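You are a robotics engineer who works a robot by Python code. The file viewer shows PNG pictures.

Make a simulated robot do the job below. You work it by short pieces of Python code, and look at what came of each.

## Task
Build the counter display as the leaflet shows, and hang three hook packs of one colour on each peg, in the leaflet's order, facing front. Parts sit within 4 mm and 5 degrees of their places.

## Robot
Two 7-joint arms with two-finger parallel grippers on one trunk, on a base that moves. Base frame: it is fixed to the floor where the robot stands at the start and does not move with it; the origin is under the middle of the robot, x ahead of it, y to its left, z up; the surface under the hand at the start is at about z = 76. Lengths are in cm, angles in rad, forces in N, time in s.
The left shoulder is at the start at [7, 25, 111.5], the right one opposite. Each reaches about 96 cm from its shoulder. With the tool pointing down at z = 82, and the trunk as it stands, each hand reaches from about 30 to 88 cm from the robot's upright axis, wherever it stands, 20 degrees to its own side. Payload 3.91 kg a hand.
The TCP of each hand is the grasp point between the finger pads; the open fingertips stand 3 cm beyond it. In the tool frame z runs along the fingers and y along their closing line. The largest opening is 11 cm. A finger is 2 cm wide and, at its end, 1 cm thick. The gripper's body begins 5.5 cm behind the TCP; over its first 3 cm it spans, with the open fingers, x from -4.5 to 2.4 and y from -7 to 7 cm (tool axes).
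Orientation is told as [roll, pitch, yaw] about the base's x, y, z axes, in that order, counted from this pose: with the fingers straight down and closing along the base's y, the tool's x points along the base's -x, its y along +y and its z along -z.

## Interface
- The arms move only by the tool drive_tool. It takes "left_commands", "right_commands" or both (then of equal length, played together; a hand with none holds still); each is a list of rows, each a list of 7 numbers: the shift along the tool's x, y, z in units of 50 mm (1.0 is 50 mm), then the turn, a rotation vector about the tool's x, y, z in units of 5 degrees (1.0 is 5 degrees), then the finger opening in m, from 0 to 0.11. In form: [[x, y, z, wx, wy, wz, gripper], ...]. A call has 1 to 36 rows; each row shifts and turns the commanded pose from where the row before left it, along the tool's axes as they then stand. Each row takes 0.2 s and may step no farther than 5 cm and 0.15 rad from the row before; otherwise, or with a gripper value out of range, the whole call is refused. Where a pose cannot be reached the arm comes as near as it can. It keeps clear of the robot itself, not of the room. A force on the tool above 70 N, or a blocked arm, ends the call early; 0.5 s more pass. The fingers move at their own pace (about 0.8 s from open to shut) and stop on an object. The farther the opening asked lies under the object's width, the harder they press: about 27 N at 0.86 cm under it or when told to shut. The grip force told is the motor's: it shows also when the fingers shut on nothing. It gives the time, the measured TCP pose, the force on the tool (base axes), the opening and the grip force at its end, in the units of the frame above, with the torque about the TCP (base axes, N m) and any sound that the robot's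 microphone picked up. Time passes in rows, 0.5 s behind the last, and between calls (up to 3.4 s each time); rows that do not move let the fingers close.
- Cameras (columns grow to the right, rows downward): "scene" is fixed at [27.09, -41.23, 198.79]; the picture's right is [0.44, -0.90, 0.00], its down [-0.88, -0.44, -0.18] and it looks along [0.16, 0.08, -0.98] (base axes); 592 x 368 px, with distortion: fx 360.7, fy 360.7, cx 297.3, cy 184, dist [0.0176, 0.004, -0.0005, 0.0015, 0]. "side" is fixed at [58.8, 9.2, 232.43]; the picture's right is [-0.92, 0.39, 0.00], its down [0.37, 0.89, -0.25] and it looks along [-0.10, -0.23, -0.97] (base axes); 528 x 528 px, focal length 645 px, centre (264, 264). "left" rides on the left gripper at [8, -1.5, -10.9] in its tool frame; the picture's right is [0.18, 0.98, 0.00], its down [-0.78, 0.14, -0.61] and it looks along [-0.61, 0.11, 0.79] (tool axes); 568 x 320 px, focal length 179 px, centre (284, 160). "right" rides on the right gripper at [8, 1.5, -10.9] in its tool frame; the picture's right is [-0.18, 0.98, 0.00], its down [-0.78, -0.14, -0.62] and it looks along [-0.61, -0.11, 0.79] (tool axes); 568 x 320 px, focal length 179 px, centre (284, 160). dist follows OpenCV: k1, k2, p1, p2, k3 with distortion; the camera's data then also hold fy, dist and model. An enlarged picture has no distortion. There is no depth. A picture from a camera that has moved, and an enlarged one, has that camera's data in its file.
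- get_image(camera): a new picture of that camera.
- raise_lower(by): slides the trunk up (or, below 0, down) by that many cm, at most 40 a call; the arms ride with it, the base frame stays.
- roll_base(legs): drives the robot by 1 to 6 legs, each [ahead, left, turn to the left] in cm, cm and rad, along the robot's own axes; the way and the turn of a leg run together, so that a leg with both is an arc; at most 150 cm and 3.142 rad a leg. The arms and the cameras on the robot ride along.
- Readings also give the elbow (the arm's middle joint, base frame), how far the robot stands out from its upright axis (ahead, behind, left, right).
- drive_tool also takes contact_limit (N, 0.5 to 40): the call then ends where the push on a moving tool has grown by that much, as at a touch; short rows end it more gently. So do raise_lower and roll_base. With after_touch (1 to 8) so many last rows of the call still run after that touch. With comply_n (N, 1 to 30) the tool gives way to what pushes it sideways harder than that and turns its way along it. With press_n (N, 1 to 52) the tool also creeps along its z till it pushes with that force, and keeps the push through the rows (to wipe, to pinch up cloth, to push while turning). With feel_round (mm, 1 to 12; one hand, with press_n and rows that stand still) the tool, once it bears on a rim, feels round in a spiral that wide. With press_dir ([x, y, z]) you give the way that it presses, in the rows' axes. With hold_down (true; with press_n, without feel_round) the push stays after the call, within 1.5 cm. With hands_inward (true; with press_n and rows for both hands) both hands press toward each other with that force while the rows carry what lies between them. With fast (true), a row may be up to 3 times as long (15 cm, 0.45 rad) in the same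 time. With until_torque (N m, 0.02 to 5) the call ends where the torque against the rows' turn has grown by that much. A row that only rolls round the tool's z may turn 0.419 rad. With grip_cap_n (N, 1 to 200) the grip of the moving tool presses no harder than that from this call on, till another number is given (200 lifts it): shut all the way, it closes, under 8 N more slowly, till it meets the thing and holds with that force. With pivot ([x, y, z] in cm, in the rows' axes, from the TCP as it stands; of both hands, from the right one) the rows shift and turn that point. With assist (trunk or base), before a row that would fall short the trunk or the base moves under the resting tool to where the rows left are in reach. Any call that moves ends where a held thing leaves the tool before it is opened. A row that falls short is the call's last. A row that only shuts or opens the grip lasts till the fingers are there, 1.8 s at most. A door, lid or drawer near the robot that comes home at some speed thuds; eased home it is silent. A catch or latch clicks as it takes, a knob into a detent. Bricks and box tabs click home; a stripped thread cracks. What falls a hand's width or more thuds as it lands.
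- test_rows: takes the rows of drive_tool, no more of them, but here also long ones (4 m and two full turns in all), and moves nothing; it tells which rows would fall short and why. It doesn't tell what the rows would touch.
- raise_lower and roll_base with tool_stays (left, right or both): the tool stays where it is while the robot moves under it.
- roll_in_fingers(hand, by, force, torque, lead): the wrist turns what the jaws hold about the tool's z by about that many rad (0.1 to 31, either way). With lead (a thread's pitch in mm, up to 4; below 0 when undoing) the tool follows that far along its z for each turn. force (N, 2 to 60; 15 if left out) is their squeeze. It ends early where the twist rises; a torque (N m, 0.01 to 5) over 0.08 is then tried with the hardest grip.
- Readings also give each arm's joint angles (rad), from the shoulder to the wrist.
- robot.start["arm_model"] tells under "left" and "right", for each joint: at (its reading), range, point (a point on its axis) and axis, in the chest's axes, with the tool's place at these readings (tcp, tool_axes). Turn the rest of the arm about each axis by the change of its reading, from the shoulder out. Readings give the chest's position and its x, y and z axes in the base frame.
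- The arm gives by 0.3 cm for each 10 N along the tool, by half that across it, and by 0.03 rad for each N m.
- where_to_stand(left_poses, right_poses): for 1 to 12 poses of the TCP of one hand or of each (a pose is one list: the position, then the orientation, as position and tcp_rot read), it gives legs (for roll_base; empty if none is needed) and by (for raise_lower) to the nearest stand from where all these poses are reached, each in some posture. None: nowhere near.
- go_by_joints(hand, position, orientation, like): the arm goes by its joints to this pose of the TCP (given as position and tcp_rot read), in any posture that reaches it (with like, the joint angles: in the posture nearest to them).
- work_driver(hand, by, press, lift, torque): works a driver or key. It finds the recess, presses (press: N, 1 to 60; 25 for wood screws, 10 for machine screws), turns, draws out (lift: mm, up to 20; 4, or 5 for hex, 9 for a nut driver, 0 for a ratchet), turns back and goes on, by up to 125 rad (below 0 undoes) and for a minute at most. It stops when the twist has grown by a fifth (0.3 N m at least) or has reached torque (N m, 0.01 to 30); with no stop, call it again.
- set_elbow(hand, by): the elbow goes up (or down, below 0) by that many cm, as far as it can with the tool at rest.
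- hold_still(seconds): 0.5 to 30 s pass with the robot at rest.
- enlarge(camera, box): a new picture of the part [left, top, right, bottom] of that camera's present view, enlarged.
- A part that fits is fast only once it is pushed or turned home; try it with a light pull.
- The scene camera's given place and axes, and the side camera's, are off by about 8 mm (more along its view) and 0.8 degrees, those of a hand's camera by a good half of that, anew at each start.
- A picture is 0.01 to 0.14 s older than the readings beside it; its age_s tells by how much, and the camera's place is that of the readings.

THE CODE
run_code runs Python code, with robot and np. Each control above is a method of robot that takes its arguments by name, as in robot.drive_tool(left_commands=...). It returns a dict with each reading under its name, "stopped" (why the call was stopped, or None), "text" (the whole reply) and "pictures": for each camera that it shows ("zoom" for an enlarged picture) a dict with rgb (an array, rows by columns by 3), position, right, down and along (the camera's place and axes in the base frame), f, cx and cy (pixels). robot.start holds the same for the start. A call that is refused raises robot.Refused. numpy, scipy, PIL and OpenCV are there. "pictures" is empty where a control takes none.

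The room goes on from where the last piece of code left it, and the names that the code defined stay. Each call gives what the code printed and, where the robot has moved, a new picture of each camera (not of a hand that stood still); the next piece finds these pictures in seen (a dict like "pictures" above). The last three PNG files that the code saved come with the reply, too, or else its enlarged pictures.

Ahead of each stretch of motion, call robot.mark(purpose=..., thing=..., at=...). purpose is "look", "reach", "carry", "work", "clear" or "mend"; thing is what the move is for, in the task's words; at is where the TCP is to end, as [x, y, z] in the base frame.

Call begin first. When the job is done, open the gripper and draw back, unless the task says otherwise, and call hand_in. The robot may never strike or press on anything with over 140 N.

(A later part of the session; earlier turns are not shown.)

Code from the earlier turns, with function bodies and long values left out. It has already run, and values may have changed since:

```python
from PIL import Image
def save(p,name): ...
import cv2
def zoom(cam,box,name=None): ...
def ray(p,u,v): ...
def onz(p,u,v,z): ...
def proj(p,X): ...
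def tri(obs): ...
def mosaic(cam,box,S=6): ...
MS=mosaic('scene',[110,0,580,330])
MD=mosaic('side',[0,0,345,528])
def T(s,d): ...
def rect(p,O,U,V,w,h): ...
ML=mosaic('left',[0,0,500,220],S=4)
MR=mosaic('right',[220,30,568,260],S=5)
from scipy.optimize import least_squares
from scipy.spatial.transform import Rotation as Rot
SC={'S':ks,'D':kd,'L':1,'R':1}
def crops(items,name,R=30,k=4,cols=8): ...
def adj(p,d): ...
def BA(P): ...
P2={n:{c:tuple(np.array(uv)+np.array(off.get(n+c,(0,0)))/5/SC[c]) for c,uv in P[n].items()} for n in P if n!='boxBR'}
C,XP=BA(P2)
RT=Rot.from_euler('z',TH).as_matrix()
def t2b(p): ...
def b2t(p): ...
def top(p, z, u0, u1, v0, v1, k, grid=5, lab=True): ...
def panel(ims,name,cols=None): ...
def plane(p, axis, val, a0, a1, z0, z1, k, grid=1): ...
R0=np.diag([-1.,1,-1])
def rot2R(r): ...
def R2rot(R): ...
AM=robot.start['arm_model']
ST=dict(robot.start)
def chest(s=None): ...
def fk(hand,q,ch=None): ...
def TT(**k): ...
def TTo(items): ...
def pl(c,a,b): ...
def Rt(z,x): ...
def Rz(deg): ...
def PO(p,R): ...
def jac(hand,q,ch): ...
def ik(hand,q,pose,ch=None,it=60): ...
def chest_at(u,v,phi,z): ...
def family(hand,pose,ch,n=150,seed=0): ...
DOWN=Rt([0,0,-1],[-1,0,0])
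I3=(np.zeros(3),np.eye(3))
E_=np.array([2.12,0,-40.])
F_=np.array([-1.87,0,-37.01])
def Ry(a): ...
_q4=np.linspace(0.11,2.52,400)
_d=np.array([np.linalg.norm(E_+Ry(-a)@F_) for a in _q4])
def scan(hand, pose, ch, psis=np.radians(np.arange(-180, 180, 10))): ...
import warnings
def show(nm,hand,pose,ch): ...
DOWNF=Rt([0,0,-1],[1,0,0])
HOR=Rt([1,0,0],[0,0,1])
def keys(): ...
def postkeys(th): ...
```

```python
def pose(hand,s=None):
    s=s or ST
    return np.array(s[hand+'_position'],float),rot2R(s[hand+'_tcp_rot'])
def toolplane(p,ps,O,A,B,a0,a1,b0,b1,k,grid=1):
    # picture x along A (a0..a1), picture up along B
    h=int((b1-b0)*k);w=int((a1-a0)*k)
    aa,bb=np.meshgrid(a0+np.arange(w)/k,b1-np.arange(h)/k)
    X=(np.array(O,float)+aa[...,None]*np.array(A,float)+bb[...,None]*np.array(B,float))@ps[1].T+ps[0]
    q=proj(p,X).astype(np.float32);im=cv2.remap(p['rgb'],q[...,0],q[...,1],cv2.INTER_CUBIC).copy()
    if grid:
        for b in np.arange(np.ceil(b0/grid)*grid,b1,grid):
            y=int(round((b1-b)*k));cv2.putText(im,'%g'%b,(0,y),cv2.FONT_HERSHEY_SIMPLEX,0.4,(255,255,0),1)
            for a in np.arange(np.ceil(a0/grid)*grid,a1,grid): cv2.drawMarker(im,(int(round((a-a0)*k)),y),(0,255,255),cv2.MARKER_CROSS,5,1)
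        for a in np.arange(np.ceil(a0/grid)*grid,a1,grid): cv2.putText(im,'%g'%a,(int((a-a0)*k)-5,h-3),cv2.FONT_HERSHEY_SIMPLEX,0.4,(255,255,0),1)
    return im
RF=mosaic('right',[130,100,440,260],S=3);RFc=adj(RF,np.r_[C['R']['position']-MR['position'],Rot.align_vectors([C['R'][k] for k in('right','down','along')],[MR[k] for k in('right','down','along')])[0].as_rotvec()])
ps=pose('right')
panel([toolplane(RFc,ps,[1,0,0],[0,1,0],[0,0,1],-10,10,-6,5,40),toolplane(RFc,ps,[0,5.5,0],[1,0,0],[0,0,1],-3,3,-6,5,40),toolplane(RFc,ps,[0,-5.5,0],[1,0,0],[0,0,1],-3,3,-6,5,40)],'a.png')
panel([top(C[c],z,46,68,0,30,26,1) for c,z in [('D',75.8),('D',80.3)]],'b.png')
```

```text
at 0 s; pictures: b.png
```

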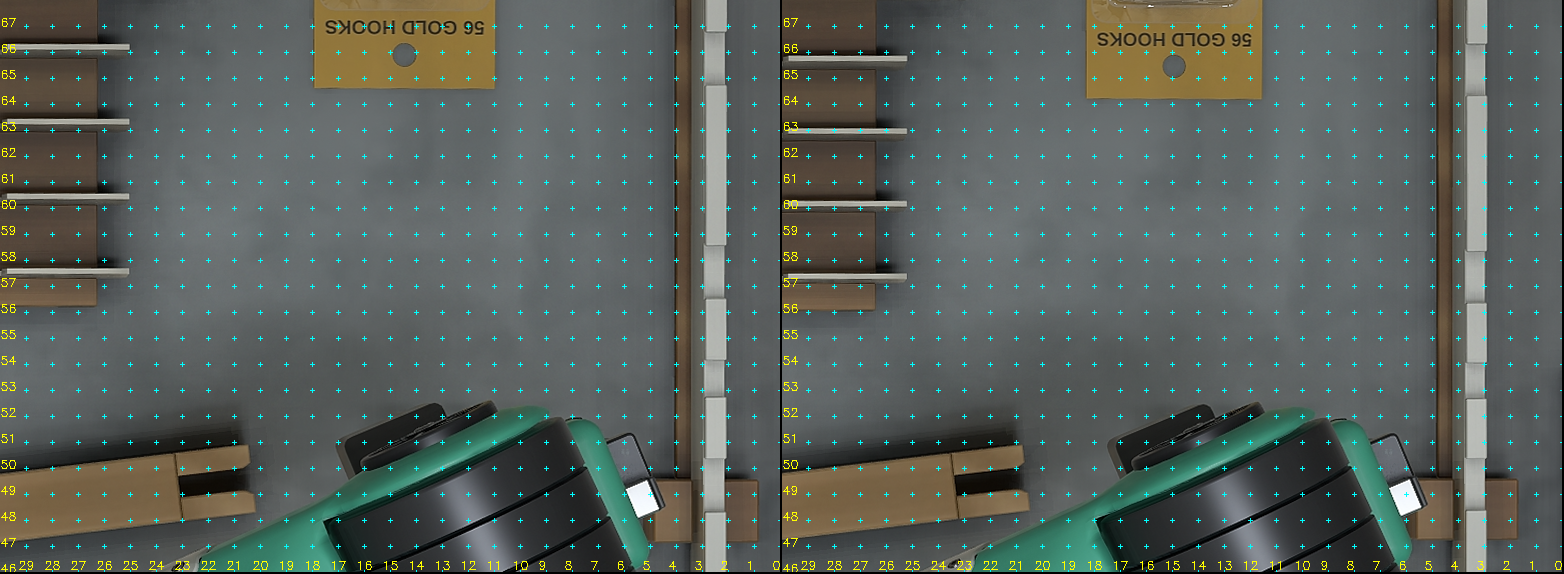

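View /workdir/runs/start0/a.png

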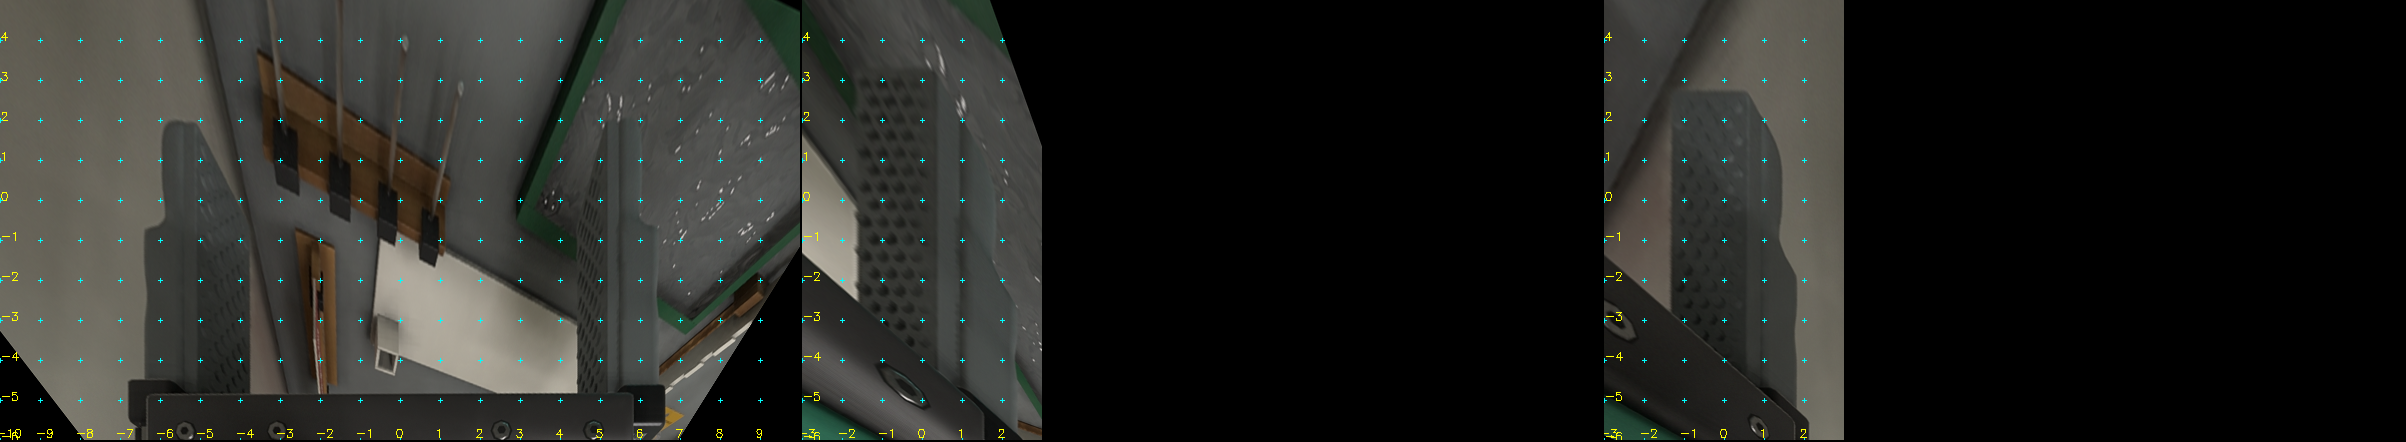

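```python
def slerp(Ra,Rb,t): return Ra@Rot.from_rotvec(t*Rot.from_matrix(Ra.T@Rb).as_rotvec()).as_matrix()
def ang(Ra,Rb): return np.linalg.norm(Rot.from_matrix(Ra.T@Rb).as_rotvec())
def mix(A,B,t): return (A[0]+(B[0]-A[0])*t,slerp(A[1],B[1],t),A[2]+(B[2]-A[2])*t)
GRIP={'left':0.11,'right':0.11}
def W(p,R,g=None,v=4.6,b=4.0): return dict(p=t2b(p),R=R,g=g,v=v,b=b)
def path(hand,wps,start=None,acc=1.6,n=None):
    p0,Rs=start or pose(hand);K=[(p0,Rs,GRIP[hand])]
    for w in wps: K.append((w['p'],w['R'] if w['R'] is not None else K[-1][1],K[-1][2] if w['g'] is None else w['g']))
    L=lambda A,B:max(np.linalg.norm(A[0]-B[0]),ang(A[1],B[1])*4.6/0.138,1e-6)
    D=[];V=[];cur=K[0]
    for i,w in enumerate(wps):
        A,B=K[i],K[i+1];last=i==len(wps)-1
        if last or w['b']==0: e=B
        else:
            Cn=K[i+2];e=mix(B,A,min(0.5,w['b']/L(A,B)));f=mix(B,Cn,min(0.5,w['b']/L(B,Cn)))
        m=max(2,int(L(cur,e)/0.15))
        for t in np.arange(m)/m: D.append(mix(cur,e,t));V.append(w['v'])
        cur=e
        if not(last or w['b']==0):
            m=max(4,int((L(e,B)+L(B,f))/0.15))
            for t in np.arange(m)/m: D.append(mix(mix(e,B,t),mix(B,f,t),t));V.append(w['v']+(wps[i+1]['v']-w['v'])*t)
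            cur=f
    D.append(K[-1]);V.append(wps[-1]['v']);V=np.array(V,float)
    ds=np.array([L(D[i],D[i+1]) for i in range(len(D)-1)]);V[0]=min(V[0],0.9);V[-1]=min(V[-1],0.6)
    for i in range(len(ds)): V[i+1]=min(V[i+1],np.sqrt(V[i]**2+2*acc*ds[i]))
    for i in range(len(ds))[::-1]: V[i]=min(V[i],np.sqrt(V[i+1]**2+2*acc*ds[i]))
    T=np.r_[0,np.cumsum(ds/((V[1:]+V[:-1])/2))];N=max(1,int(np.ceil(T[-1])),n or 0)
    out=[K[0]]
    for t in np.arange(1,N+1)/N*T[-1]:
        i=min(np.searchsorted(T,t,side='right')-1,len(D)-2);out.append(mix(D[i],D[i+1],np.clip((t-T[i])/(T[i+1]-T[i]),0,1)))
    return out
def torows(ps):
    return [[float(x) for x in np.r_[A[1].T@(B[0]-A[0])/5,np.degrees(Rot.from_matrix(A[1].T@B[1]).as_rotvec())/5,np.clip(B[2],0,0.11)]] for A,B in zip(ps[:-1],ps[1:])]
LOG=[]
def upd(r,hand='right'):
    for k,v in r.items():
        if k!='pictures': ST[k]=v
    LOG.append({k:v for k,v in r.items() if k!='pictures'})
    p,R=pose(hand);Rr=RT.T@R
    print('t',r.get('t'),'stop:',r.get('stopped'),'|',hand,b2t(p),'z',np.round(Rr[:,2],3).tolist(),'x',np.round(Rr[:,0],3).tolist(),'gap',ST[hand+'_finger_gap'],'grip',ST[hand+'_grip_force'],'F',b2t(ST[hand+'_contact_force']))
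    print('   q',np.array(ST[hand+'_joint angles']),'elbow',b2t(ST[hand+'_elbow']),'chest',b2t(ST['chest position']),{k:v for k,v in r.items() if k not in robot.start})
    return r
def sim(hand,ps,q=None,ch=None,every=3):
    q=np.array(q if q is not None else ST[hand+'_joint angles']);ch=ch or chest()
    for i,P_ in enumerate(ps):
        q,e=ik(hand,q,P_,ch)
        if i%every==0 or i==len(ps)-1:
            pts=fk(hand,q,ch)[2];print(i,b2t(P_[0]),'q',q,'el',b2t(pts[3]),'wr',b2t(pts[5]),'ERR' if e>2e-3 else '')
    return q
def go(hand,wps,tail=0,n=None,acc=1.6,**kw):
    ps=path(hand,wps,n=n,acc=acc);rows=torows(ps);rows+=[[0,0,0,0,0,0,rows[-1][6]]]*tail
    for i in range(0,len(rows),36):
        t=robot.test_rows(**{hand+'_commands':rows[i:i+36]}) if i==0 else None
        if t and 'every row is in reach' not in t['text'] and not kw.get('assist'): print('TEST:',t['text']);return None
        r=upd(robot.drive_tool(**{hand+'_commands':rows[i:i+36]},**kw),hand)
        if r['stopped']: break
    GRIP[hand]=rows[-1][6]
    p,R=pose(hand);print('   rows',len(rows),'err',b2t(p-ps[-1][0]),'%.3f'%ang(R,ps[-1][1]))
    return r
def mark(purpose,thing,at): robot.mark(purpose=purpose,thing=thing,at=[float(x) for x in np.round(t2b(at),1)])
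x,y,h=ST['robot x, y, heading'];d=t2b([5,10,0])[:2]-[x,y];d=Rot.from_euler('z',-h).as_matrix()[:2,:2]@d;print(d)
mark('reach','hook packs under the shelf',[55,-22,100])
upd(robot.roll_base(legs=[[float(d[0]),float(d[1]),0.0]]))
upd(robot.raise_lower(by=13))
print(ST['robot x, y, heading'])
s=np.sqrt(.5)
ps=path('left',[W([70,42,113],Rt([0.1,-s,-s],[0,0,-1]))]);sim('left',ps)
```

```text
[8.87 6.95]
t 1.8 stop: None | right [ 42.33 -34.51 110.68] z [-0.002, 0.001, -1.0] x [-0.923, -0.385, 0.001] gap 11.0 grip 0.0 F [ 0.1  0.8 -0.1]
   q [2.02 0.04 1.18 2.26 0.99 1.55 0.75] elbow [ 55.66  -0.2  129.49] chest [  5.68   9.89 111.49] {}
t 3.9 stop: None | right [ 42.56 -34.52 123.63] z [-0.002, 0.001, -1.0] x [-0.923, -0.385, 0.001] gap 11.0 grip 0.0 F [-0.03 -0.45 -0.6 ]
   q [2.02 0.04 1.18 2.26 1.   1.55 0.75] elbow [ 55.57  -0.02 142.64] chest [  5.88   9.94 124.54] {}
[8.77, 7.07, -0.004]
0 [ 52.54  26.89 115.5 ] q [ 1.54  0.25 -1.28  1.77 -1.54  1.86 -1.62] el [ 35.52  58.05 124.02] wr [ 52.6   26.87 134.5 ] 
3 [ 54.91  28.94 115.16] q [ 1.51  0.31 -1.25  1.77 -1.62  1.77 -1.93] el [ 34.02  60.07 122.92] wr [ 53.09  30.29 134.03] 
6 [ 58.43  31.99 114.66] q [ 1.45  0.39 -1.2   1.73 -1.66  1.61 -2.42] el [ 31.7   62.61 120.79] wr [ 54.58  36.05 132.82] 
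9 [ 61.95  35.04 114.15] q [ 1.38  0.44 -1.14  1.63 -1.61  1.47 -2.95] el [ 30.01  63.94 118.46] wr [ 57.25  42.22 131.1 ] 
12 [ 65.48  38.09 113.65] q [ 1.59  0.52 -1.41  1.71 -1.47  1.19 -2.95] el [ 28.28  66.14 125.48] wr [ 55.05  41.24 131.55] ERR
15 [ 68.92  41.07 113.15] q [ 1.58  0.52 -1.36  1.76 -1.47  1.19 -2.95] el [ 28.15  66.26 125.22] wr [ 53.69  40.57 133.05] ERR
17 [ 70.  42. 113.] q [ 1.57  0.53 -1.34  1.77 -1.47  1.19 -2.95] el [ 28.1   66.3  125.06] wr [ 53.24  40.41 133.5 ] ERR
at 4 s; pictures: scene, right, left, side
```

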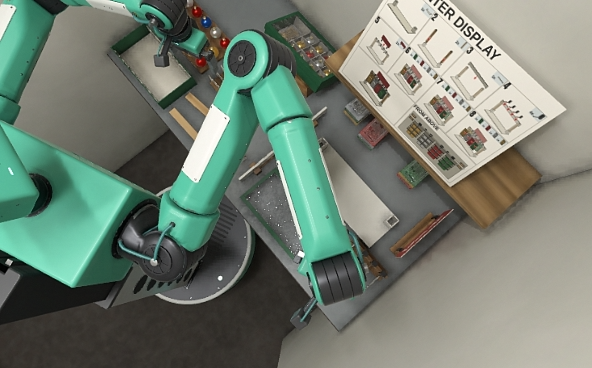

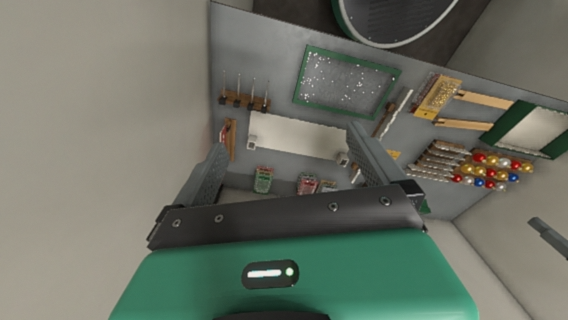

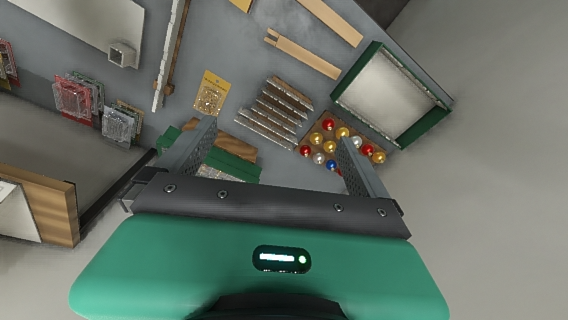

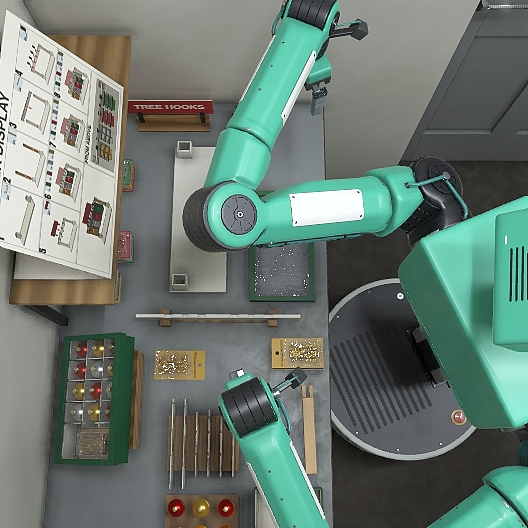

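```python
VR1=mosaic('right',[200,20,470,200],S=5)
VR1['pose']=pose('right');MR['pose']=pose('right',robot.start)
mark('clear','left hand, out of the way of the packs and posts',[68,47,116])
go('left',[W([68,47,116],None)])
tp=PO([56,-24,100],DOWN)
r=scan('right',tp,chest(),np.radians([30,45,60,75]));print(r[0][0],r[1])
```

```text
t 6.5 stop: None | left [ 67.69  47.15 116.18] z [-0.003, 0.001, -1.0] x [-0.923, -0.384, 0.002] gap 11.0 grip 0.1 F [-0.21  0.24  0.1 ]
   q [ 1.66  0.32 -1.42  1.14 -1.57  1.77 -2.31] elbow [ 33.4   60.08 128.21] chest [  5.76   9.99 124.21] {"left joints allow a turn about the tool's z of": [0.524, -5.236]}
   rows 8 err [-0.31  0.15  0.18] 0.000
(array([[-0.02,  0.62,  0.6 ,  2.23,  0.83, -2.41,  0.4 ],
       [-0.19,  0.81,  0.57,  2.23,  1.06, -2.21,  0.59],
       [-0.39,  1.  ,  0.61,  2.23,  1.22, -1.99,  0.7 ],
       [-0.7 ,  1.18,  0.75,  2.23,  1.34, -1.75,  0.78]]), array([-0.4 , -0.2 ,  0.02,  0.25])) [[ 31.69 -32.64  92.4 ]
 [ 29.86 -39.38  97.71]
 [ 28.84 -44.69 104.61]
 [ 28.68 -48.21 112.64]]
at 7 s; pictures: scene, left, side, 145_zoom.png, 146_zoom.png, 147_zoom.png
```

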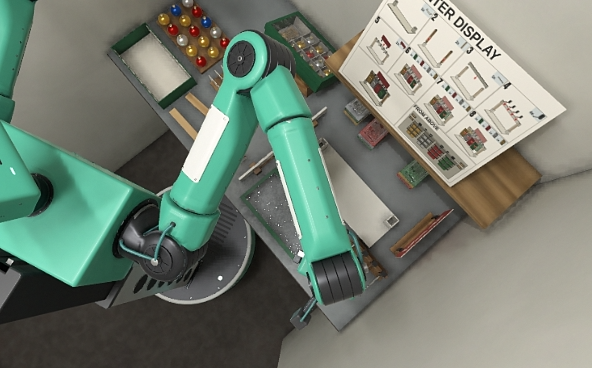

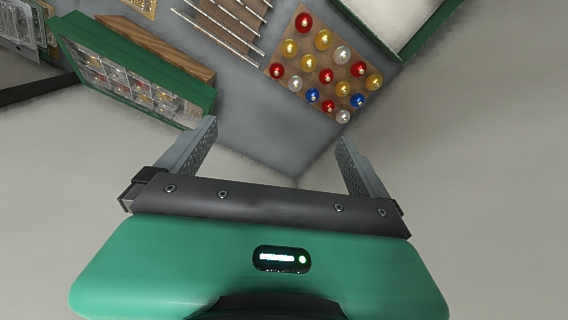

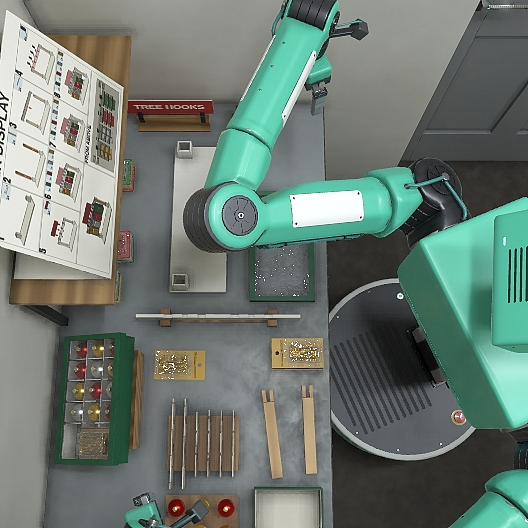

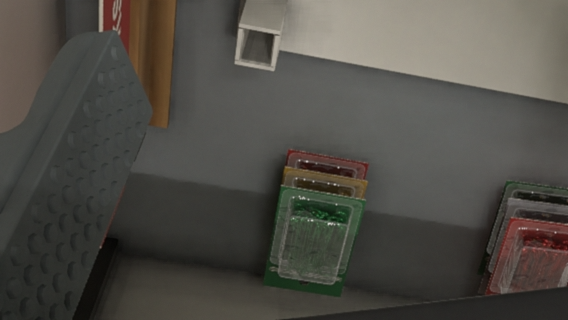

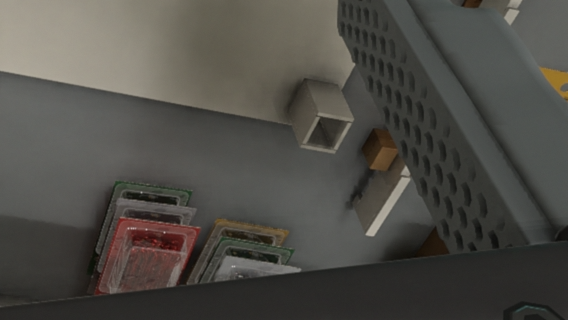

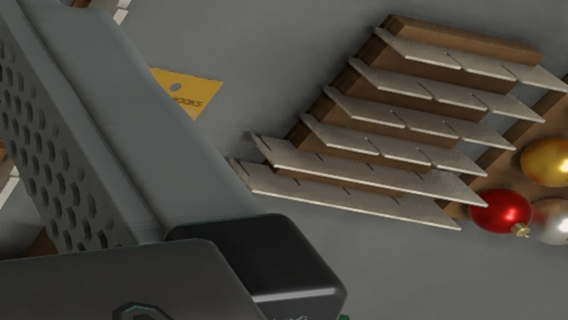

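```python
def fkv(hand,Q,ch):
    s=1 if hand=='left' else -1;cp,cR=ch;Q=np.atleast_2d(Q)
    Rs=Rot.from_euler('YXZ',np.stack([-Q[:,0],s*Q[:,1],s*Q[:,2]],-1)).as_matrix()
    Rf=Rs@Rot.from_euler('y',-Q[:,3:4]).as_matrix()
    Rw=Rf@Rot.from_euler('ZYZ',np.stack([s*Q[:,4],-Q[:,5],s*Q[:,6]],-1)).as_matrix()@R0
    S=np.array([6.6,25.*s,0.05]);el=S+Rs@E_;wr=el+Rf@F_;tcp=wr+19*Rw[:,:,2]
    f=lambda X:b2t(X@cR.T+cp)
    return f(tcp),RT.T@cR@Rw,f(el),f(wr)
def dev(qa,qb,ch):
    Q=qa+(qb-qa)*np.linspace(0,1,21)[:,None];p,R,el,wr=fkv('right',Q,ch)
    d=p[-1]-p[0];t=np.clip((p-p[0])@d/(d@d),0,1)
    return np.linalg.norm(p-p[0]-t[:,None]*d,axis=1).max(),min(p[0,2],p[-1,2])-p[:,2].min(),p,R,el,wr
q0=np.array(ST['right_joint angles']);ch=chest();best=[]
for u in(55,60,66):
  for v in(-35,-24,-12):
    for z in (92,100,112):
      for tilt in(0,30,60,90):
        a=np.radians(tilt);tp=PO([u,v,z],Rt([np.sin(a),0,-np.cos(a)],[-np.cos(a),0,-np.sin(a)]))
        r=scan('right',tp,ch,np.radians([-30,-15,0,15,30,45,60]))
        if r is None: continue
        for q,m,psi in zip(*r[0][0],r[3]):
            if m>0.05:
                d=dev(q0,q,ch);best.append((d[0],d[1],u,v,z,tilt,np.degrees(psi),q))
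best.sort(key=lambda x:x[0])
for b in best[:8]: print(np.round(b[:7],1),b[7])
```

```text
[ 13.6   0.   55.  -24.  100.   90.   15. ] [-0.4  -0.26  0.92  2.41  1.12 -0.6  -0.84]
[ 13.7   0.   55.  -24.  100.   90.   30. ] [-0.58 -0.11  0.77  2.41  0.94 -0.38 -0.56]
[ 13.9   0.   55.  -35.  112.   90.   60. ] [-0.9   0.34  1.12  2.42  0.84 -0.34  0.16]
[ 13.9   0.   55.  -35.  112.   90.   45. ] [-0.68  0.24  1.17  2.42  1.07 -0.55 -0.18]
[ 14.1   0.   55.  -35.  112.   90.   30. ] [-0.45  0.15  1.24  2.42  1.15 -0.78 -0.36]
[ 14.3   0.   55.  -35.  100.   90.   60. ] [-0.84  0.21  0.87  2.24  1.43 -0.14 -0.69]
[ 14.5   0.   55.  -35.  112.   90.   15. ] [-0.23  0.09  1.33  2.42  1.16 -1.01 -0.49]
[ 14.6   0.   55.  -35.  100.   90.   45. ] [-0.66  0.07  0.98  2.24  1.45 -0.38 -0.82]
at 7 s; pictures: none, as the robot has not moved
```

```python
qc=np.array([0.6,0.85,-0.3,1.3,0.9,-1.7,0.0]);best=[]
for u in(55,60,64,68):
  for v in(-38,-33,-27,-20):
    for z in (92,96,100):
      for tilt in(45,60,75,90):
        a=np.radians(tilt);tp=PO([u,v,z],Rt([np.sin(a),0,-np.cos(a)],[-np.cos(a),0,-np.sin(a)]))
        r=scan('right',tp,ch,np.radians([15,30,45,60]))
        if r is None: continue
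        for q,m,psi in zip(*r[0][0],r[3]):
            if m>0.1:
                d=dev(q0,q,ch)
                if d[0]<18 and d[1]<1: best.append((np.linalg.norm(q-qc),d[0],u,v,z,tilt,np.degrees(psi),q))
best.sort(key=lambda x:x[0])
for b in best[:8]: print(np.round(b[:7],1),b[7])
d=dev(q0,best[0][7],ch)
for i in range(0,21,2): print(d[2][i],'cam',d[2][i]+d[3][i]@[10,1.5,-11],'el',d[4][i],'wr',d[5][i])
```

```text
[  2.2  17.7  55.  -33.  100.   60.   15. ] [-0.23  0.05  1.2   2.4   0.82 -1.38 -0.41]
[  2.3  17.7  55.  -33.  100.   60.   30. ] [-0.44  0.15  1.11  2.4   0.84 -1.2  -0.23]
[  2.3  17.6  55.  -33.  100.   60.   45. ] [-0.65  0.26  1.03  2.4   0.83 -1.01 -0.04]
[  2.3  17.8  55.  -38.  100.   60.   45. ] [-0.65  0.28  1.14  2.29  0.98 -1.01 -0.17]
[  2.4  16.7  55.  -38.  100.   75.   15. ] [-0.23  0.01  1.32  2.25  1.1  -1.13 -0.67]
[  2.4  15.5  55.  -33.  100.   75.   15. ] [-0.25 -0.08  1.22  2.36  1.01 -1.07 -0.62]
[  2.4  15.3  55.  -33.  100.   75.   30. ] [-0.47  0.02  1.09  2.36  1.   -0.86 -0.45]
[  2.4  17.3  60.  -20.  100.   90.   15. ] [-0.41 -0.1   0.66  2.38  0.61 -0.44 -0.38]
[ 41.86 -34.74 123.68] cam [ 32.07 -37.2  134.7 ] el [ 55.66  -0.35 142.41] wr [ 41.9  -34.75 142.68]
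[ 38.79 -39.35 122.94] cam [ 33.75 -38.72 136.99] el [ 58.6    0.85 134.  ] wr [ 45.05 -33.16 139.78]
[ 36.79 -43.18 125.34] cam [ 37.24 -38.93 139.66] el [ 59.72   1.29 125.1 ] wr [ 47.47 -31.86 136.24]
[ 37.18 -45.48 129.58] cam [ 42.6  -37.7  141.13] el [ 58.98   0.95 116.15] wr [ 49.06 -30.9  132.29]
[ 40.46 -45.87 133.73] cam [ 48.99 -35.32 139.97] el [ 56.4   -0.15 107.61] wr [ 49.79 -30.29 128.12]
[ 46.12 -44.45 135.84] cam [ 54.98 -32.42 135.45] el [52.12 -1.96 99.91] wr [ 49.64 -30.04 123.96]
[ 52.8  -41.73 134.48] cam [ 58.9  -29.82 127.83] el [46.37 -4.38 93.46] wr [ 48.66 -30.13 120.01]
[ 58.61 -38.49 129.14] cam [ 59.48 -28.21 118.33] el [39.42 -7.3  88.56] wr [ 46.94 -30.52 116.45]
[ 61.68 -35.57 120.45] cam [ 56.18 -28.   108.79] el [ 31.64 -10.57  85.48] wr [ 44.58 -31.17 113.43]
[ 60.63 -33.63 110.  ] cam [ 49.44 -29.21 101.14] el [ 23.43 -14.03  84.36] wr [ 41.73 -32.02 111.09]
[ 55. -33. 100.] cam [ 40.47 -31.5   96.84] el [ 15.19 -17.49  85.27] wr [ 38.55 -33.   109.5 ]
at 7 s; pictures: none, as the robot has not moved
```

```python
HP=np.array([[x,y,z] for x in(-1.5,1) for y in(-6.9,6.9) for z in(3,-4)]+[[x,y,z] for x in(-4.5,2.4) for y in(-7.2,7.2) for z in(-5.5,-11)]+[[10.5,y,z] for y in(-1,4) for z in(-9,-14)])
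cands=[]
for b in best[:12]:
    d=dev(q0,b[7],ch);X=d[2][:,None,:]+np.einsum('nij,kj->nki',d[3],HP)
    print(np.round(b[:7],1),'min v',X[...,1].min().round(1),'max u',X[...,0].max().round(1),'min z',X[...,2].min().round(1));cands.append((X[...,1].min(),b))
ok=[b for m,b in cands if m>-52.0 and b[6]>=29]
if ok:
    b=ok[0];a=np.radians(b[5]);tp=PO(b[2:5],Rt([np.sin(a),0,-np.cos(a)],[-np.cos(a),0,-np.sin(a)]));print('go',b)
    mark('reach','hook packs under the shelf',b[2:5])
    upd(robot.go_by_joints(hand='right',position=tp[0].tolist(),orientation=R2rot(tp[1]).tolist(),like=b[7].tolist()))
```

```text
[  2.2  17.7  55.  -33.  100.   60.   15. ] min v -52.4 max u 65.5 min z 95.4
[  2.3  17.7  55.  -33.  100.   60.   30. ] min v -52.1 max u 65.1 min z 95.4
[  2.3  17.6  55.  -33.  100.   60.   45. ] min v -51.9 max u 65.1 min z 95.4
[  2.3  17.8  55.  -38.  100.   60.   45. ] min v -53.7 max u 64.9 min z 95.4
[  2.4  16.7  55.  -38.  100.   75.   15. ] min v -53.8 max u 64.4 min z 92.2
[  2.4  15.5  55.  -33.  100.   75.   15. ] min v -51.7 max u 64.1 min z 92.2
[  2.4  15.3  55.  -33.  100.   75.   30. ] min v -51.4 max u 63.8 min z 92.2
[  2.4  17.3  60.  -20.  100.   90.   15. ] min v -47.5 max u 66.7 min z 89.5
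[  2.4  16.3  55.  -38.  100.   75.   30. ] min v -53.4 max u 64.1 min z 92.2
[  2.4  16.3  60.  -27.  100.   90.   30. ] min v -49.3 max u 66.6 min z 89.5
[  2.4  16.1  55.  -27.   96.   75.   30. ] min v -49.1 max u 65.0 min z 88.2
[  2.4  16.2  55.  -33.   96.   75.   30. ] min v -51.1 max u 65.2 min z 88.2
go (np.float64(2.32013966592597), np.float64(17.566225370894053), 55, -33, 100, 60, np.float64(45.0), array([-0.65,  0.26,  1.03,  2.4 ,  0.83, -1.01, -0.04]))
t 15.2 stop: None | right [ 55.06 -33.02 100.08] z [0.866, -0.001, -0.499] x [-0.499, 0.002, -0.866] gap 11.0 grip 0.1 F [ 0.25  0.43 -0.2 ]
   q [-0.97  0.44  0.96  2.4   0.71 -0.74  0.3 ] elbow [  2.11 -38.92 103.69] chest [  5.71   9.82 124.59] {}
at 15 s; pictures: scene, right, side
```

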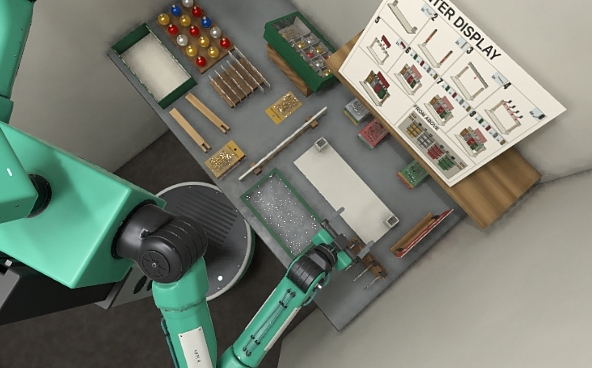

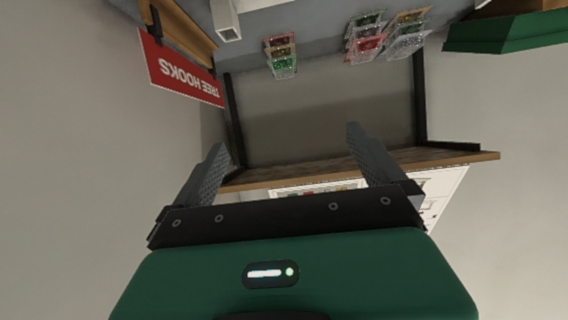

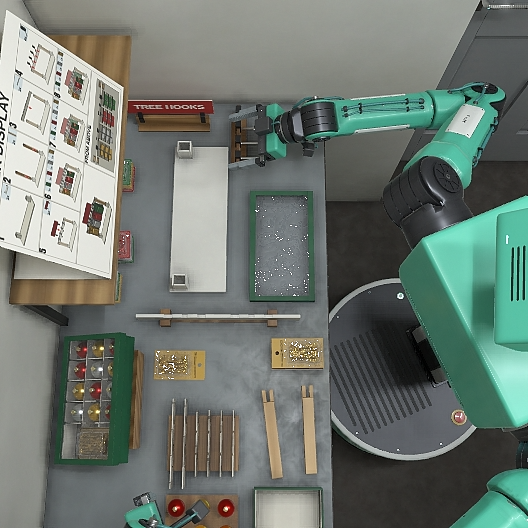

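```python
def tiny(): Image.fromarray(np.zeros((4,4,3),np.uint8)).save('z.png')
def hv(box=(0,0,568,200),S=4,hand='right'):
    m=mosaic(hand,list(box),S=S);m['pose']=pose(hand);return m
VR2=hv((130,0,520,200),S=4)
def TIL(t,yaw=0):
    a=np.radians(t);return Rz(yaw)@Rt([np.sin(a),0,-np.cos(a)],[-np.cos(a),0,-np.sin(a)])
mark('reach','right-hand stack of hook packs',[88.9,-33.56,78.8])
upd(robot.raise_lower(by=-11))
wps=[W([69,-30.5,87.5],TIL(35),0.095),W([79,-33.2,81.5],TIL(12),0.095)]
sim('right',path('right',wps))
go('right',wps)
tiny()
```

```text
t 17.1 stop: None | right [ 55.04 -33.1   88.97] z [0.867, -0.005, -0.498] x [-0.498, 0.003, -0.867] gap 11.0 grip 0.0 F [-0.2 -0.3  0.2]
   q [-0.98  0.45  0.97  2.4   0.71 -0.73  0.32] elbow [  2.01 -38.79  93.16] chest [  5.7    9.89 113.4 ] {}
0 [ 55.04 -33.1   88.97] q [-0.97  0.46  0.96  2.39  0.7  -0.74  0.32] el [  2.48 -39.14  92.67] wr [ 38.56 -33.01  98.44] 
3 [ 62.82 -31.65  88.15] q [-0.82  0.79  0.86  2.25  0.75 -1.06  0.49] el [ 15.39 -45.1   94.06] wr [ 49.13 -31.61 101.32] 
6 [ 73.45 -31.7   84.83] q [-0.6   1.29  0.52  1.83  1.1  -1.16  0.56] el [ 32.25 -47.95 104.09] wr [ 65.5  -31.7  102.08] 
9 [ 79.  -33.2  81.5] q [-0.8   1.87  0.17  1.47  1.8  -0.77  0.41] el [ 45.4  -41.77 120.59] wr [ 75.05 -33.19 100.08] 
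t 19.7 stop: None | right [ 78.96 -33.05  81.49] z [0.205, 0.001, -0.979] x [-0.979, -0.003, -0.205] gap 9.49 grip 0.0 F [0.74 0.31 0.2 ]
   q [ 0.15  1.29 -0.19  1.49  1.23 -1.32  0.38] elbow [ 39.39 -44.58 103.03] chest [  5.83   9.86 113.81] {"right joints allow a turn about the tool's z of": [4.189, -3.316]}
   rows 9 err [-0.04  0.15 -0.01] 0.005
at 20 s; pictures: scene, right, left, side
```

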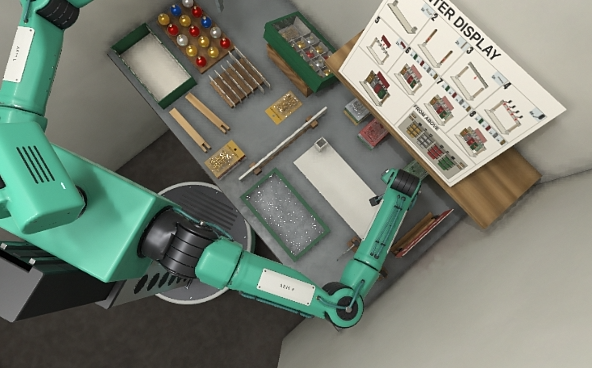

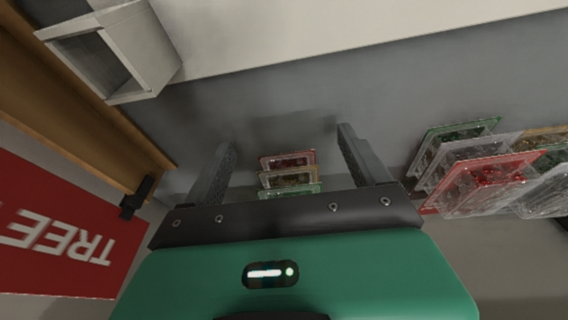

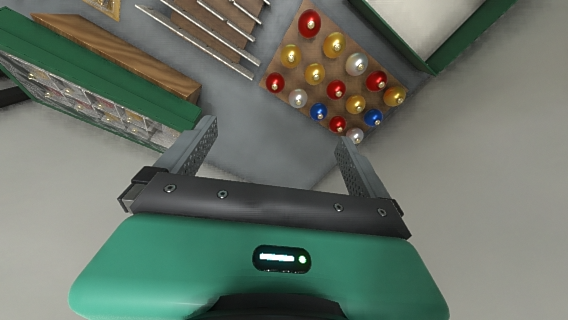

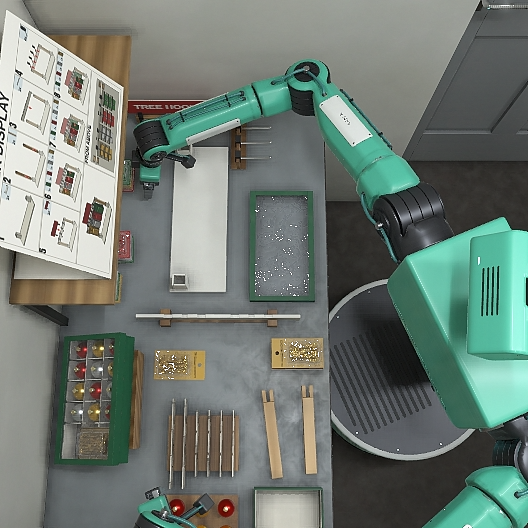

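```python
def psi(hand,s=None):
    s=s or ST;p,R=pose(hand,s);ps=np.radians(np.arange(-180,180,1.));r=scan(hand,(p,R),chest(s),ps)
    return np.degrees(ps[np.argmin(np.linalg.norm(r[1]-b2t(s[hand+'_elbow']),axis=1))])
print([(psi('left',s),psi('right',s)) for s in LOG])
VR3=hv((20,0,568,230),S=4)
# nominal mount from the reported data
def mount(m):
    p,R=m['pose'];return R.T@(m['position']-p),R.T@np.column_stack([m['right'],m['down'],m['along']])
for m in(MR,VR1,VR2,VR3): print(np.round(mount(m)[0],3).tolist(),np.round(mount(m)[1].T,4).tolist())
F3={'rs1':(69.08,-38.9,81.2),'rs2':(69.08,-41.76,81.2),'rs3':(72.52,-41.76,81.2),'rs4':(72.52,-38.9,81.2),
'ls1':(69.1,-3.98,81.2),'ls2':(69.1,-6.83,81.2),'ls3':(72.54,-6.83,81.2),'ls4':(72.54,-3.98,81.2),
'c1L':(84.2,-30.08,75.85),'c1R':(84.14,-37.05,75.85),'c3L':(84.2,-30.08,80.45),'c3R':(84.14,-37.05,80.45),
'b1L':(83.1,-11.05,75.85),'b1R':(83.4,-18.0,75.85),'b3L':(83.14,-11.02,80.4),'b3R':(83.45,-18,80.4),'hT':(85.3,-48.87,88.95),'hB':(85.3,-48.87,82.25),'hN':(63.35,-48.87,88.95)}
dR=np.r_[C['R']['position']-MR['position'],Rot.align_vectors([C['R'][k] for k in('right','down','along')],[MR[k] for k in('right','down','along')])[0].as_rotvec()]
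HE=np.r_[MR['pose'][1].T@dR[:3],MR['pose'][1].T@dR[3:]]
def he(m,d=None):
    d=HE if d is None else d;R=m['pose'][1];return adj(m,np.r_[R@d[:3],R@d[3:]])
def inside(p,uv,mg=6): return mg<uv[0]<p['rgb'].shape[1]-mg and mg<uv[1]<p['rgb'].shape[0]-mg
VW={'S':C['S'],'D':C['D'],'1':he(VR1),'2':he(VR2),'3':he(VR3)}
items=[];PRED={}
for n,X in F3.items():
    for c,p in VW.items():
        uv=proj(p,t2b(X))
        if inside(p,uv) and (t2b(X)-p['position'])@p['along']>0: items.append((n+' '+c,p,uv));PRED[n,c]=uv
print(len(items));crops(items,'c.png',R=16,k=5,cols=11)
```

```text
[(np.float64(78.0), np.float64(-104.0)), (np.float64(78.0), np.float64(-105.00000000000001)), (np.float64(85.0), np.float64(-105.00000000000001)), (np.float64(84.0), np.float64(67.0)), (np.float64(84.0), np.float64(68.0)), (np.float64(84.0), np.float64(81.0))]
[8.02, 1.5, -11.239] [[-0.179, 0.9838, 0.0003], [-0.7761, -0.1408, -0.6147], [-0.6046, -0.1103, 0.7888]]
[7.95, 1.42, -11.019] [[-0.1796, 0.9837, 0.0015], [-0.7764, -0.1408, -0.6143], [-0.604, -0.1115, 0.7891]]
[8.029, 1.262, -10.846] [[-0.1782, 0.984, 0.0014], [-0.7747, -0.1396, -0.6168], [-0.6067, -0.111, 0.7872]]
[7.981, 1.434, -10.862] [[-0.1778, 0.9841, -0.0012], [-0.7751, -0.1408, -0.616], [-0.6063, -0.1086, 0.7879]]
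85
at 20 s; pictures: c.png
```

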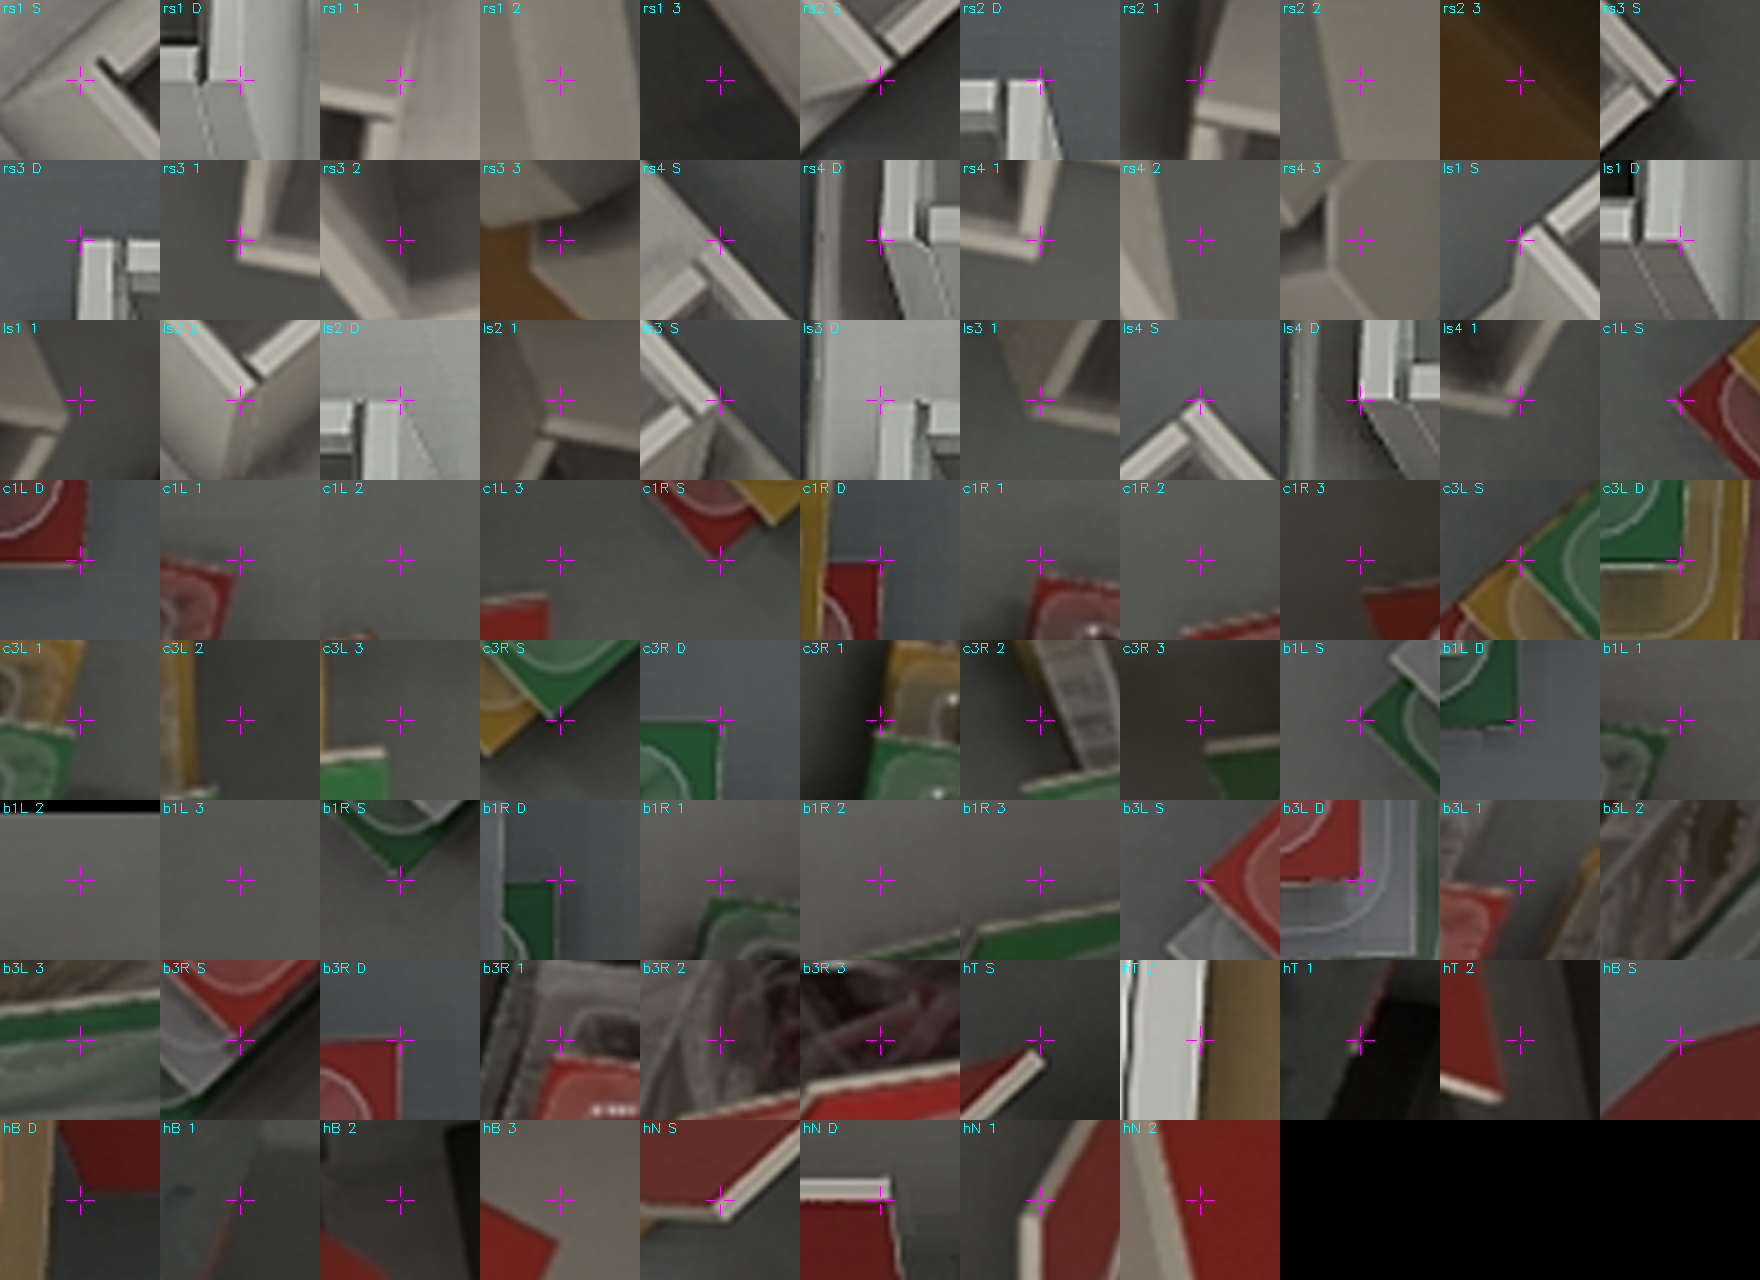

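```python
off3={'rs1 S':(2,-5),'rs1 D':(3,0),'rs1 1':(-3,20),'rs2 S':(-2,0),'rs2 D':(3,1),'rs2 1':(-3,20),'rs3 S':(-2,2),'rs3 D':(2,0),'rs3 1':(-3,21),'rs4 S':(-2,2),'rs4 D':(1,0),'rs4 1':(-3,22),'ls1 S':(0,0),'ls1 D':(0,1),
'ls1 1':(-13,18),'ls2 S':(0,0),'ls2 D':(-2,1),'ls2 1':(-13,18),'ls3 S':(-2,0),'ls3 D':(0,1),'ls3 1':(-9,16),'ls4 S':(0,0),'ls4 D':(1,0),'ls4 1':(-10,17),'c1L S':(-1,0),
'c1L D':(2,6),'c1L 1':(-7,13),'c1L 3':(-11,39),'c1R S':(0,2),'c1R D':(1,4),'c1R 1':(-3,16),'c1R 2':(-18,73),'c1R 3':(2,33),'c3L S':(-3,4),'c3L D':(1,5),
'c3L 1':(-4,14),'c3L 2':(-23,73),'c3L 3':(-15,37),'c3R S':(-7,-2),'c3R D':(0,3),'c3R 1':(-4,15),'c3R 2':(-19,70),'c3R 3':(6,33),'b1L S':(2,0),'b1L D':(-2,8),'b1L 1':(-12,13),
'b1R S':(-1,-3),'b1R D':(-5,4),'b1R 1':(-10,20),'b1R 3':(-65,53),'b3L S':(2,1),'b3L D':(0,2),'b3L 1':(-10,15),'b3R S':(0,0),'b3R D':(-1,1),'b3R 1':(-7,16),'b3R 3':(-68,55),'hT S':(-8,12),'hT 2':(-15,56),'hB S':(0,4),'hB 3':(-3,42),'hN S':(-8,8),'hN D':(8,-1),'hN 1':(1,17)}
RAW={'S':MS,'D':MD,'L':ML,'R':MR,'1':VR1,'2':VR2,'3':VR3}
OBS={}
for n in P2:
    if n in('p1footB','p2footB','p2footF','p1footF'): continue
    for c,uv in P2[n].items(): OBS[n,c]=np.array(uv)*SC[c]
for k,o in off3.items():
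    n,c=k.split();OBS[n,c]=PRED[n,c]+np.array(o)/5
X3={n:XP[n] for n in XP};X3.update({n:t2b(x) for n,x in F3.items()})
def BA2(sp=0.08,sr=0.0012,verbose=False):
    global HE,VW
    names=sorted({n for n,c in OBS if sum(1 for m,_ in OBS if m==n)>1});hc=[c for c in RAW if c not in 'SDL'];nb=24+6*len(hc)
    def cams(x):
        Cc={c:adj(RAW[c],x[6*i:6*i+6]) for i,c in enumerate('SDL')}
        for i,c in enumerate(hc): Cc[c]=adj(he(RAW[c],x[18:24]),x[24+6*i:30+6*i])
        return Cc
    by={c:[(names.index(n),OBS[n,cc]) for n,cc in OBS if cc==c and n in names] for c in RAW}
    def res(x):
        Cc=cams(x);X=x[nb:].reshape(-1,3);r=[]
        for c,l in by.items():
            if l: r.append((proj(Cc[c],X[[i for i,_ in l]])-np.array([u for _,u in l])).ravel()/0.7)
        r.append(x[:24]/np.array([.6]*3+[.009]*3+[.6]*3+[.009]*3+[.33]*3+[.005]*3+[.33]*3+[.005]*3))
        r.append(x[24:nb]/np.tile([sp]*3+[sr]*3,len(hc)))
        zz=lambda ns:np.array([X[names.index(n),2] for n in ns if n in names])
        for g in(['gA','gB','gC','gD','gH','c1L','c1R','b1L','b1R'],['dTL','dTR','dBL','dBR','dH','c3L','c3R','b3L','b3R'],['rs1','rs2','rs3','rs4','ls1','ls2','ls3','ls4']):
            z=zz(g);r.append((z-z.mean())/0.04)
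        return np.concatenate(r)
    s=least_squares(res,np.r_[np.zeros(nb),np.ravel([X3[n] for n in names])],loss='soft_l1',f_scale=2,x_scale='jac')
    x=s.x;HE=x[18:24];VW=cams(x)
    for n,X in zip(names,x[nb:].reshape(-1,3)): X3[n]=X
    print('cost',s.cost);print(np.array2string(x[:nb].reshape(-1,6)*[1,1,1,100,100,100],precision=2))
    for (n,c),uv in OBS.items():
        if n in names:
            e=proj(VW[c],X3[n])-uv
            if np.abs(e).max()>1.6: print(n,c,e,end=';')
    print();print({n:np.round(b2t(X3[n]),2).tolist() for n in ['gA','dTL','rs1','rs3','ls1','ls3','c1L','c1R','c3L','b1L','hT','tip1','bFR','bFL']})
    return s
s=BA2();s=BA2(0.01,0.0002);s=BA2()
items=[];
for n in F3:
    for c in '23':
        p=VW[c];uv=proj(p,X3[n])
        if inside(p,uv): items.append((n+' '+c,p,uv));PRED[n,c]=uv
crops(items,'c.png',R=16,k=5,cols=11)
```

```text
cost 25.566702299515896
[[-0.12 -0.4   0.47  0.55 -0.5  -0.05]
 [-0.49 -0.14  0.12 -0.35  0.12  0.08]
 [ 0.02  0.13  0.51 -0.29 -0.01 -0.87]
 [ 0.45 -0.08 -0.06  0.37  0.32 -0.15]
 [ 0.11 -0.02 -0.08 -0.1  -0.06 -0.11]
 [-0.07  0.02  0.05  0.03  0.03  0.05]
 [ 0.02  0.07 -0.06  0.04  0.04  0.07]
 [-0.03 -0.07  0.05 -0.04  0.01  0.04]]

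{'gA': [64.65, 17.76, 76.01], 'dTL': [48.56, 15.53, 80.67], 'rs1': [68.95, -39.12, 81.46], 'rs3': [72.37, -42.0, 81.46], 'ls1': [69.06, -4.18, 81.45], 'ls3': [72.49, -7.03, 81.46], 'c1L': [84.13, -30.33, 76.03], 'c1R': [84.06, -37.32, 76.01], 'c3L': [84.1, -30.33, 80.67], 'b1L': [83.11, -11.28, 75.99], 'hT': [85.04, -49.19, 89.17], 'tip1': [48.45, -50.72, 80.02], 'bFR': [59.72, -42.44, 76.96], 'bFL': [59.82, -3.6, 76.87]}
cost 53.194182443267124
[[-0.04 -0.72  0.98  0.87 -0.42 -0.34]
 [-0.15 -0.39  0.91 -0.1   0.18 -0.27]
 [ 0.17  0.27  0.81 -0.2   0.01 -1.22]
 [ 0.34 -0.24 -0.23  0.04  0.46  0.1 ]
 [ 0.   -0.01 -0.01 -0.03  0.   -0.02]
 [-0.    0.01  0.    0.02 -0.    0.02]
 [ 0.    0.01 -0.    0.01  0.    0.01]
 [-0.   -0.01  0.   -0.01  0.   -0.  ]]

{'gA': [64.83, 17.91, 76.15], 'dTL': [48.67, 15.73, 80.84], 'rs1': [68.96, -39.17, 81.61], 'rs3': [72.37, -42.06, 81.6], 'ls1': [69.2, -4.15, 81.59], 'ls3': [72.63, -7.03, 81.59], 'c1L': [84.19, -30.39, 76.15], 'c1R': [84.09, -37.4, 76.12], 'c3L': [84.16, -30.42, 80.81], 'b1L': [83.25, -11.3, 76.12], 'hT': [85.06, -49.35, 89.28], 'tip1': [48.38, -50.75, 80.16], 'bFR': [59.68, -42.47, 77.08], 'bFL': [59.91, -3.52, 76.99]}
cost 25.56670229919392
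[[-0.12 -0.4   0.47  0.55 -0.5  -0.05]
 [-0.49 -0.14  0.12 -0.35  0.12  0.08]
 [ 0.02  0.13  0.51 -0.29 -0.01 -0.87]
 [ 0.45 -0.08 -0.06  0.37  0.32 -0.15]
 [ 0.11 -0.02 -0.08 -0.1  -0.06 -0.11]
 [-0.07  0.02  0.05  0.03  0.03  0.05]
 [ 0.02  0.07 -0.06  0.04  0.04  0.07]
 [-0.03 -0.07  0.05 -0.04  0.01  0.04]]

{'gA': [64.65, 17.76, 76.01], 'dTL': [48.56, 15.53, 80.67], 'rs1': [68.95, -39.12, 81.46], 'rs3': [72.37, -42.0, 81.46], 'ls1': [69.06, -4.18, 81.45], 'ls3': [72.49, -7.03, 81.46], 'c1L': [84.13, -30.33, 76.03], 'c1R': [84.06, -37.32, 76.01], 'c3L': [84.1, -30.33, 80.67], 'b1L': [83.11, -11.28, 75.99], 'hT': [85.04, -49.19, 89.17], 'tip1': [48.45, -50.72, 80.02], 'bFR': [59.72, -42.44, 76.96], 'bFL': [59.82, -3.6, 76.87]}
at 20 s; pictures: c.png
```

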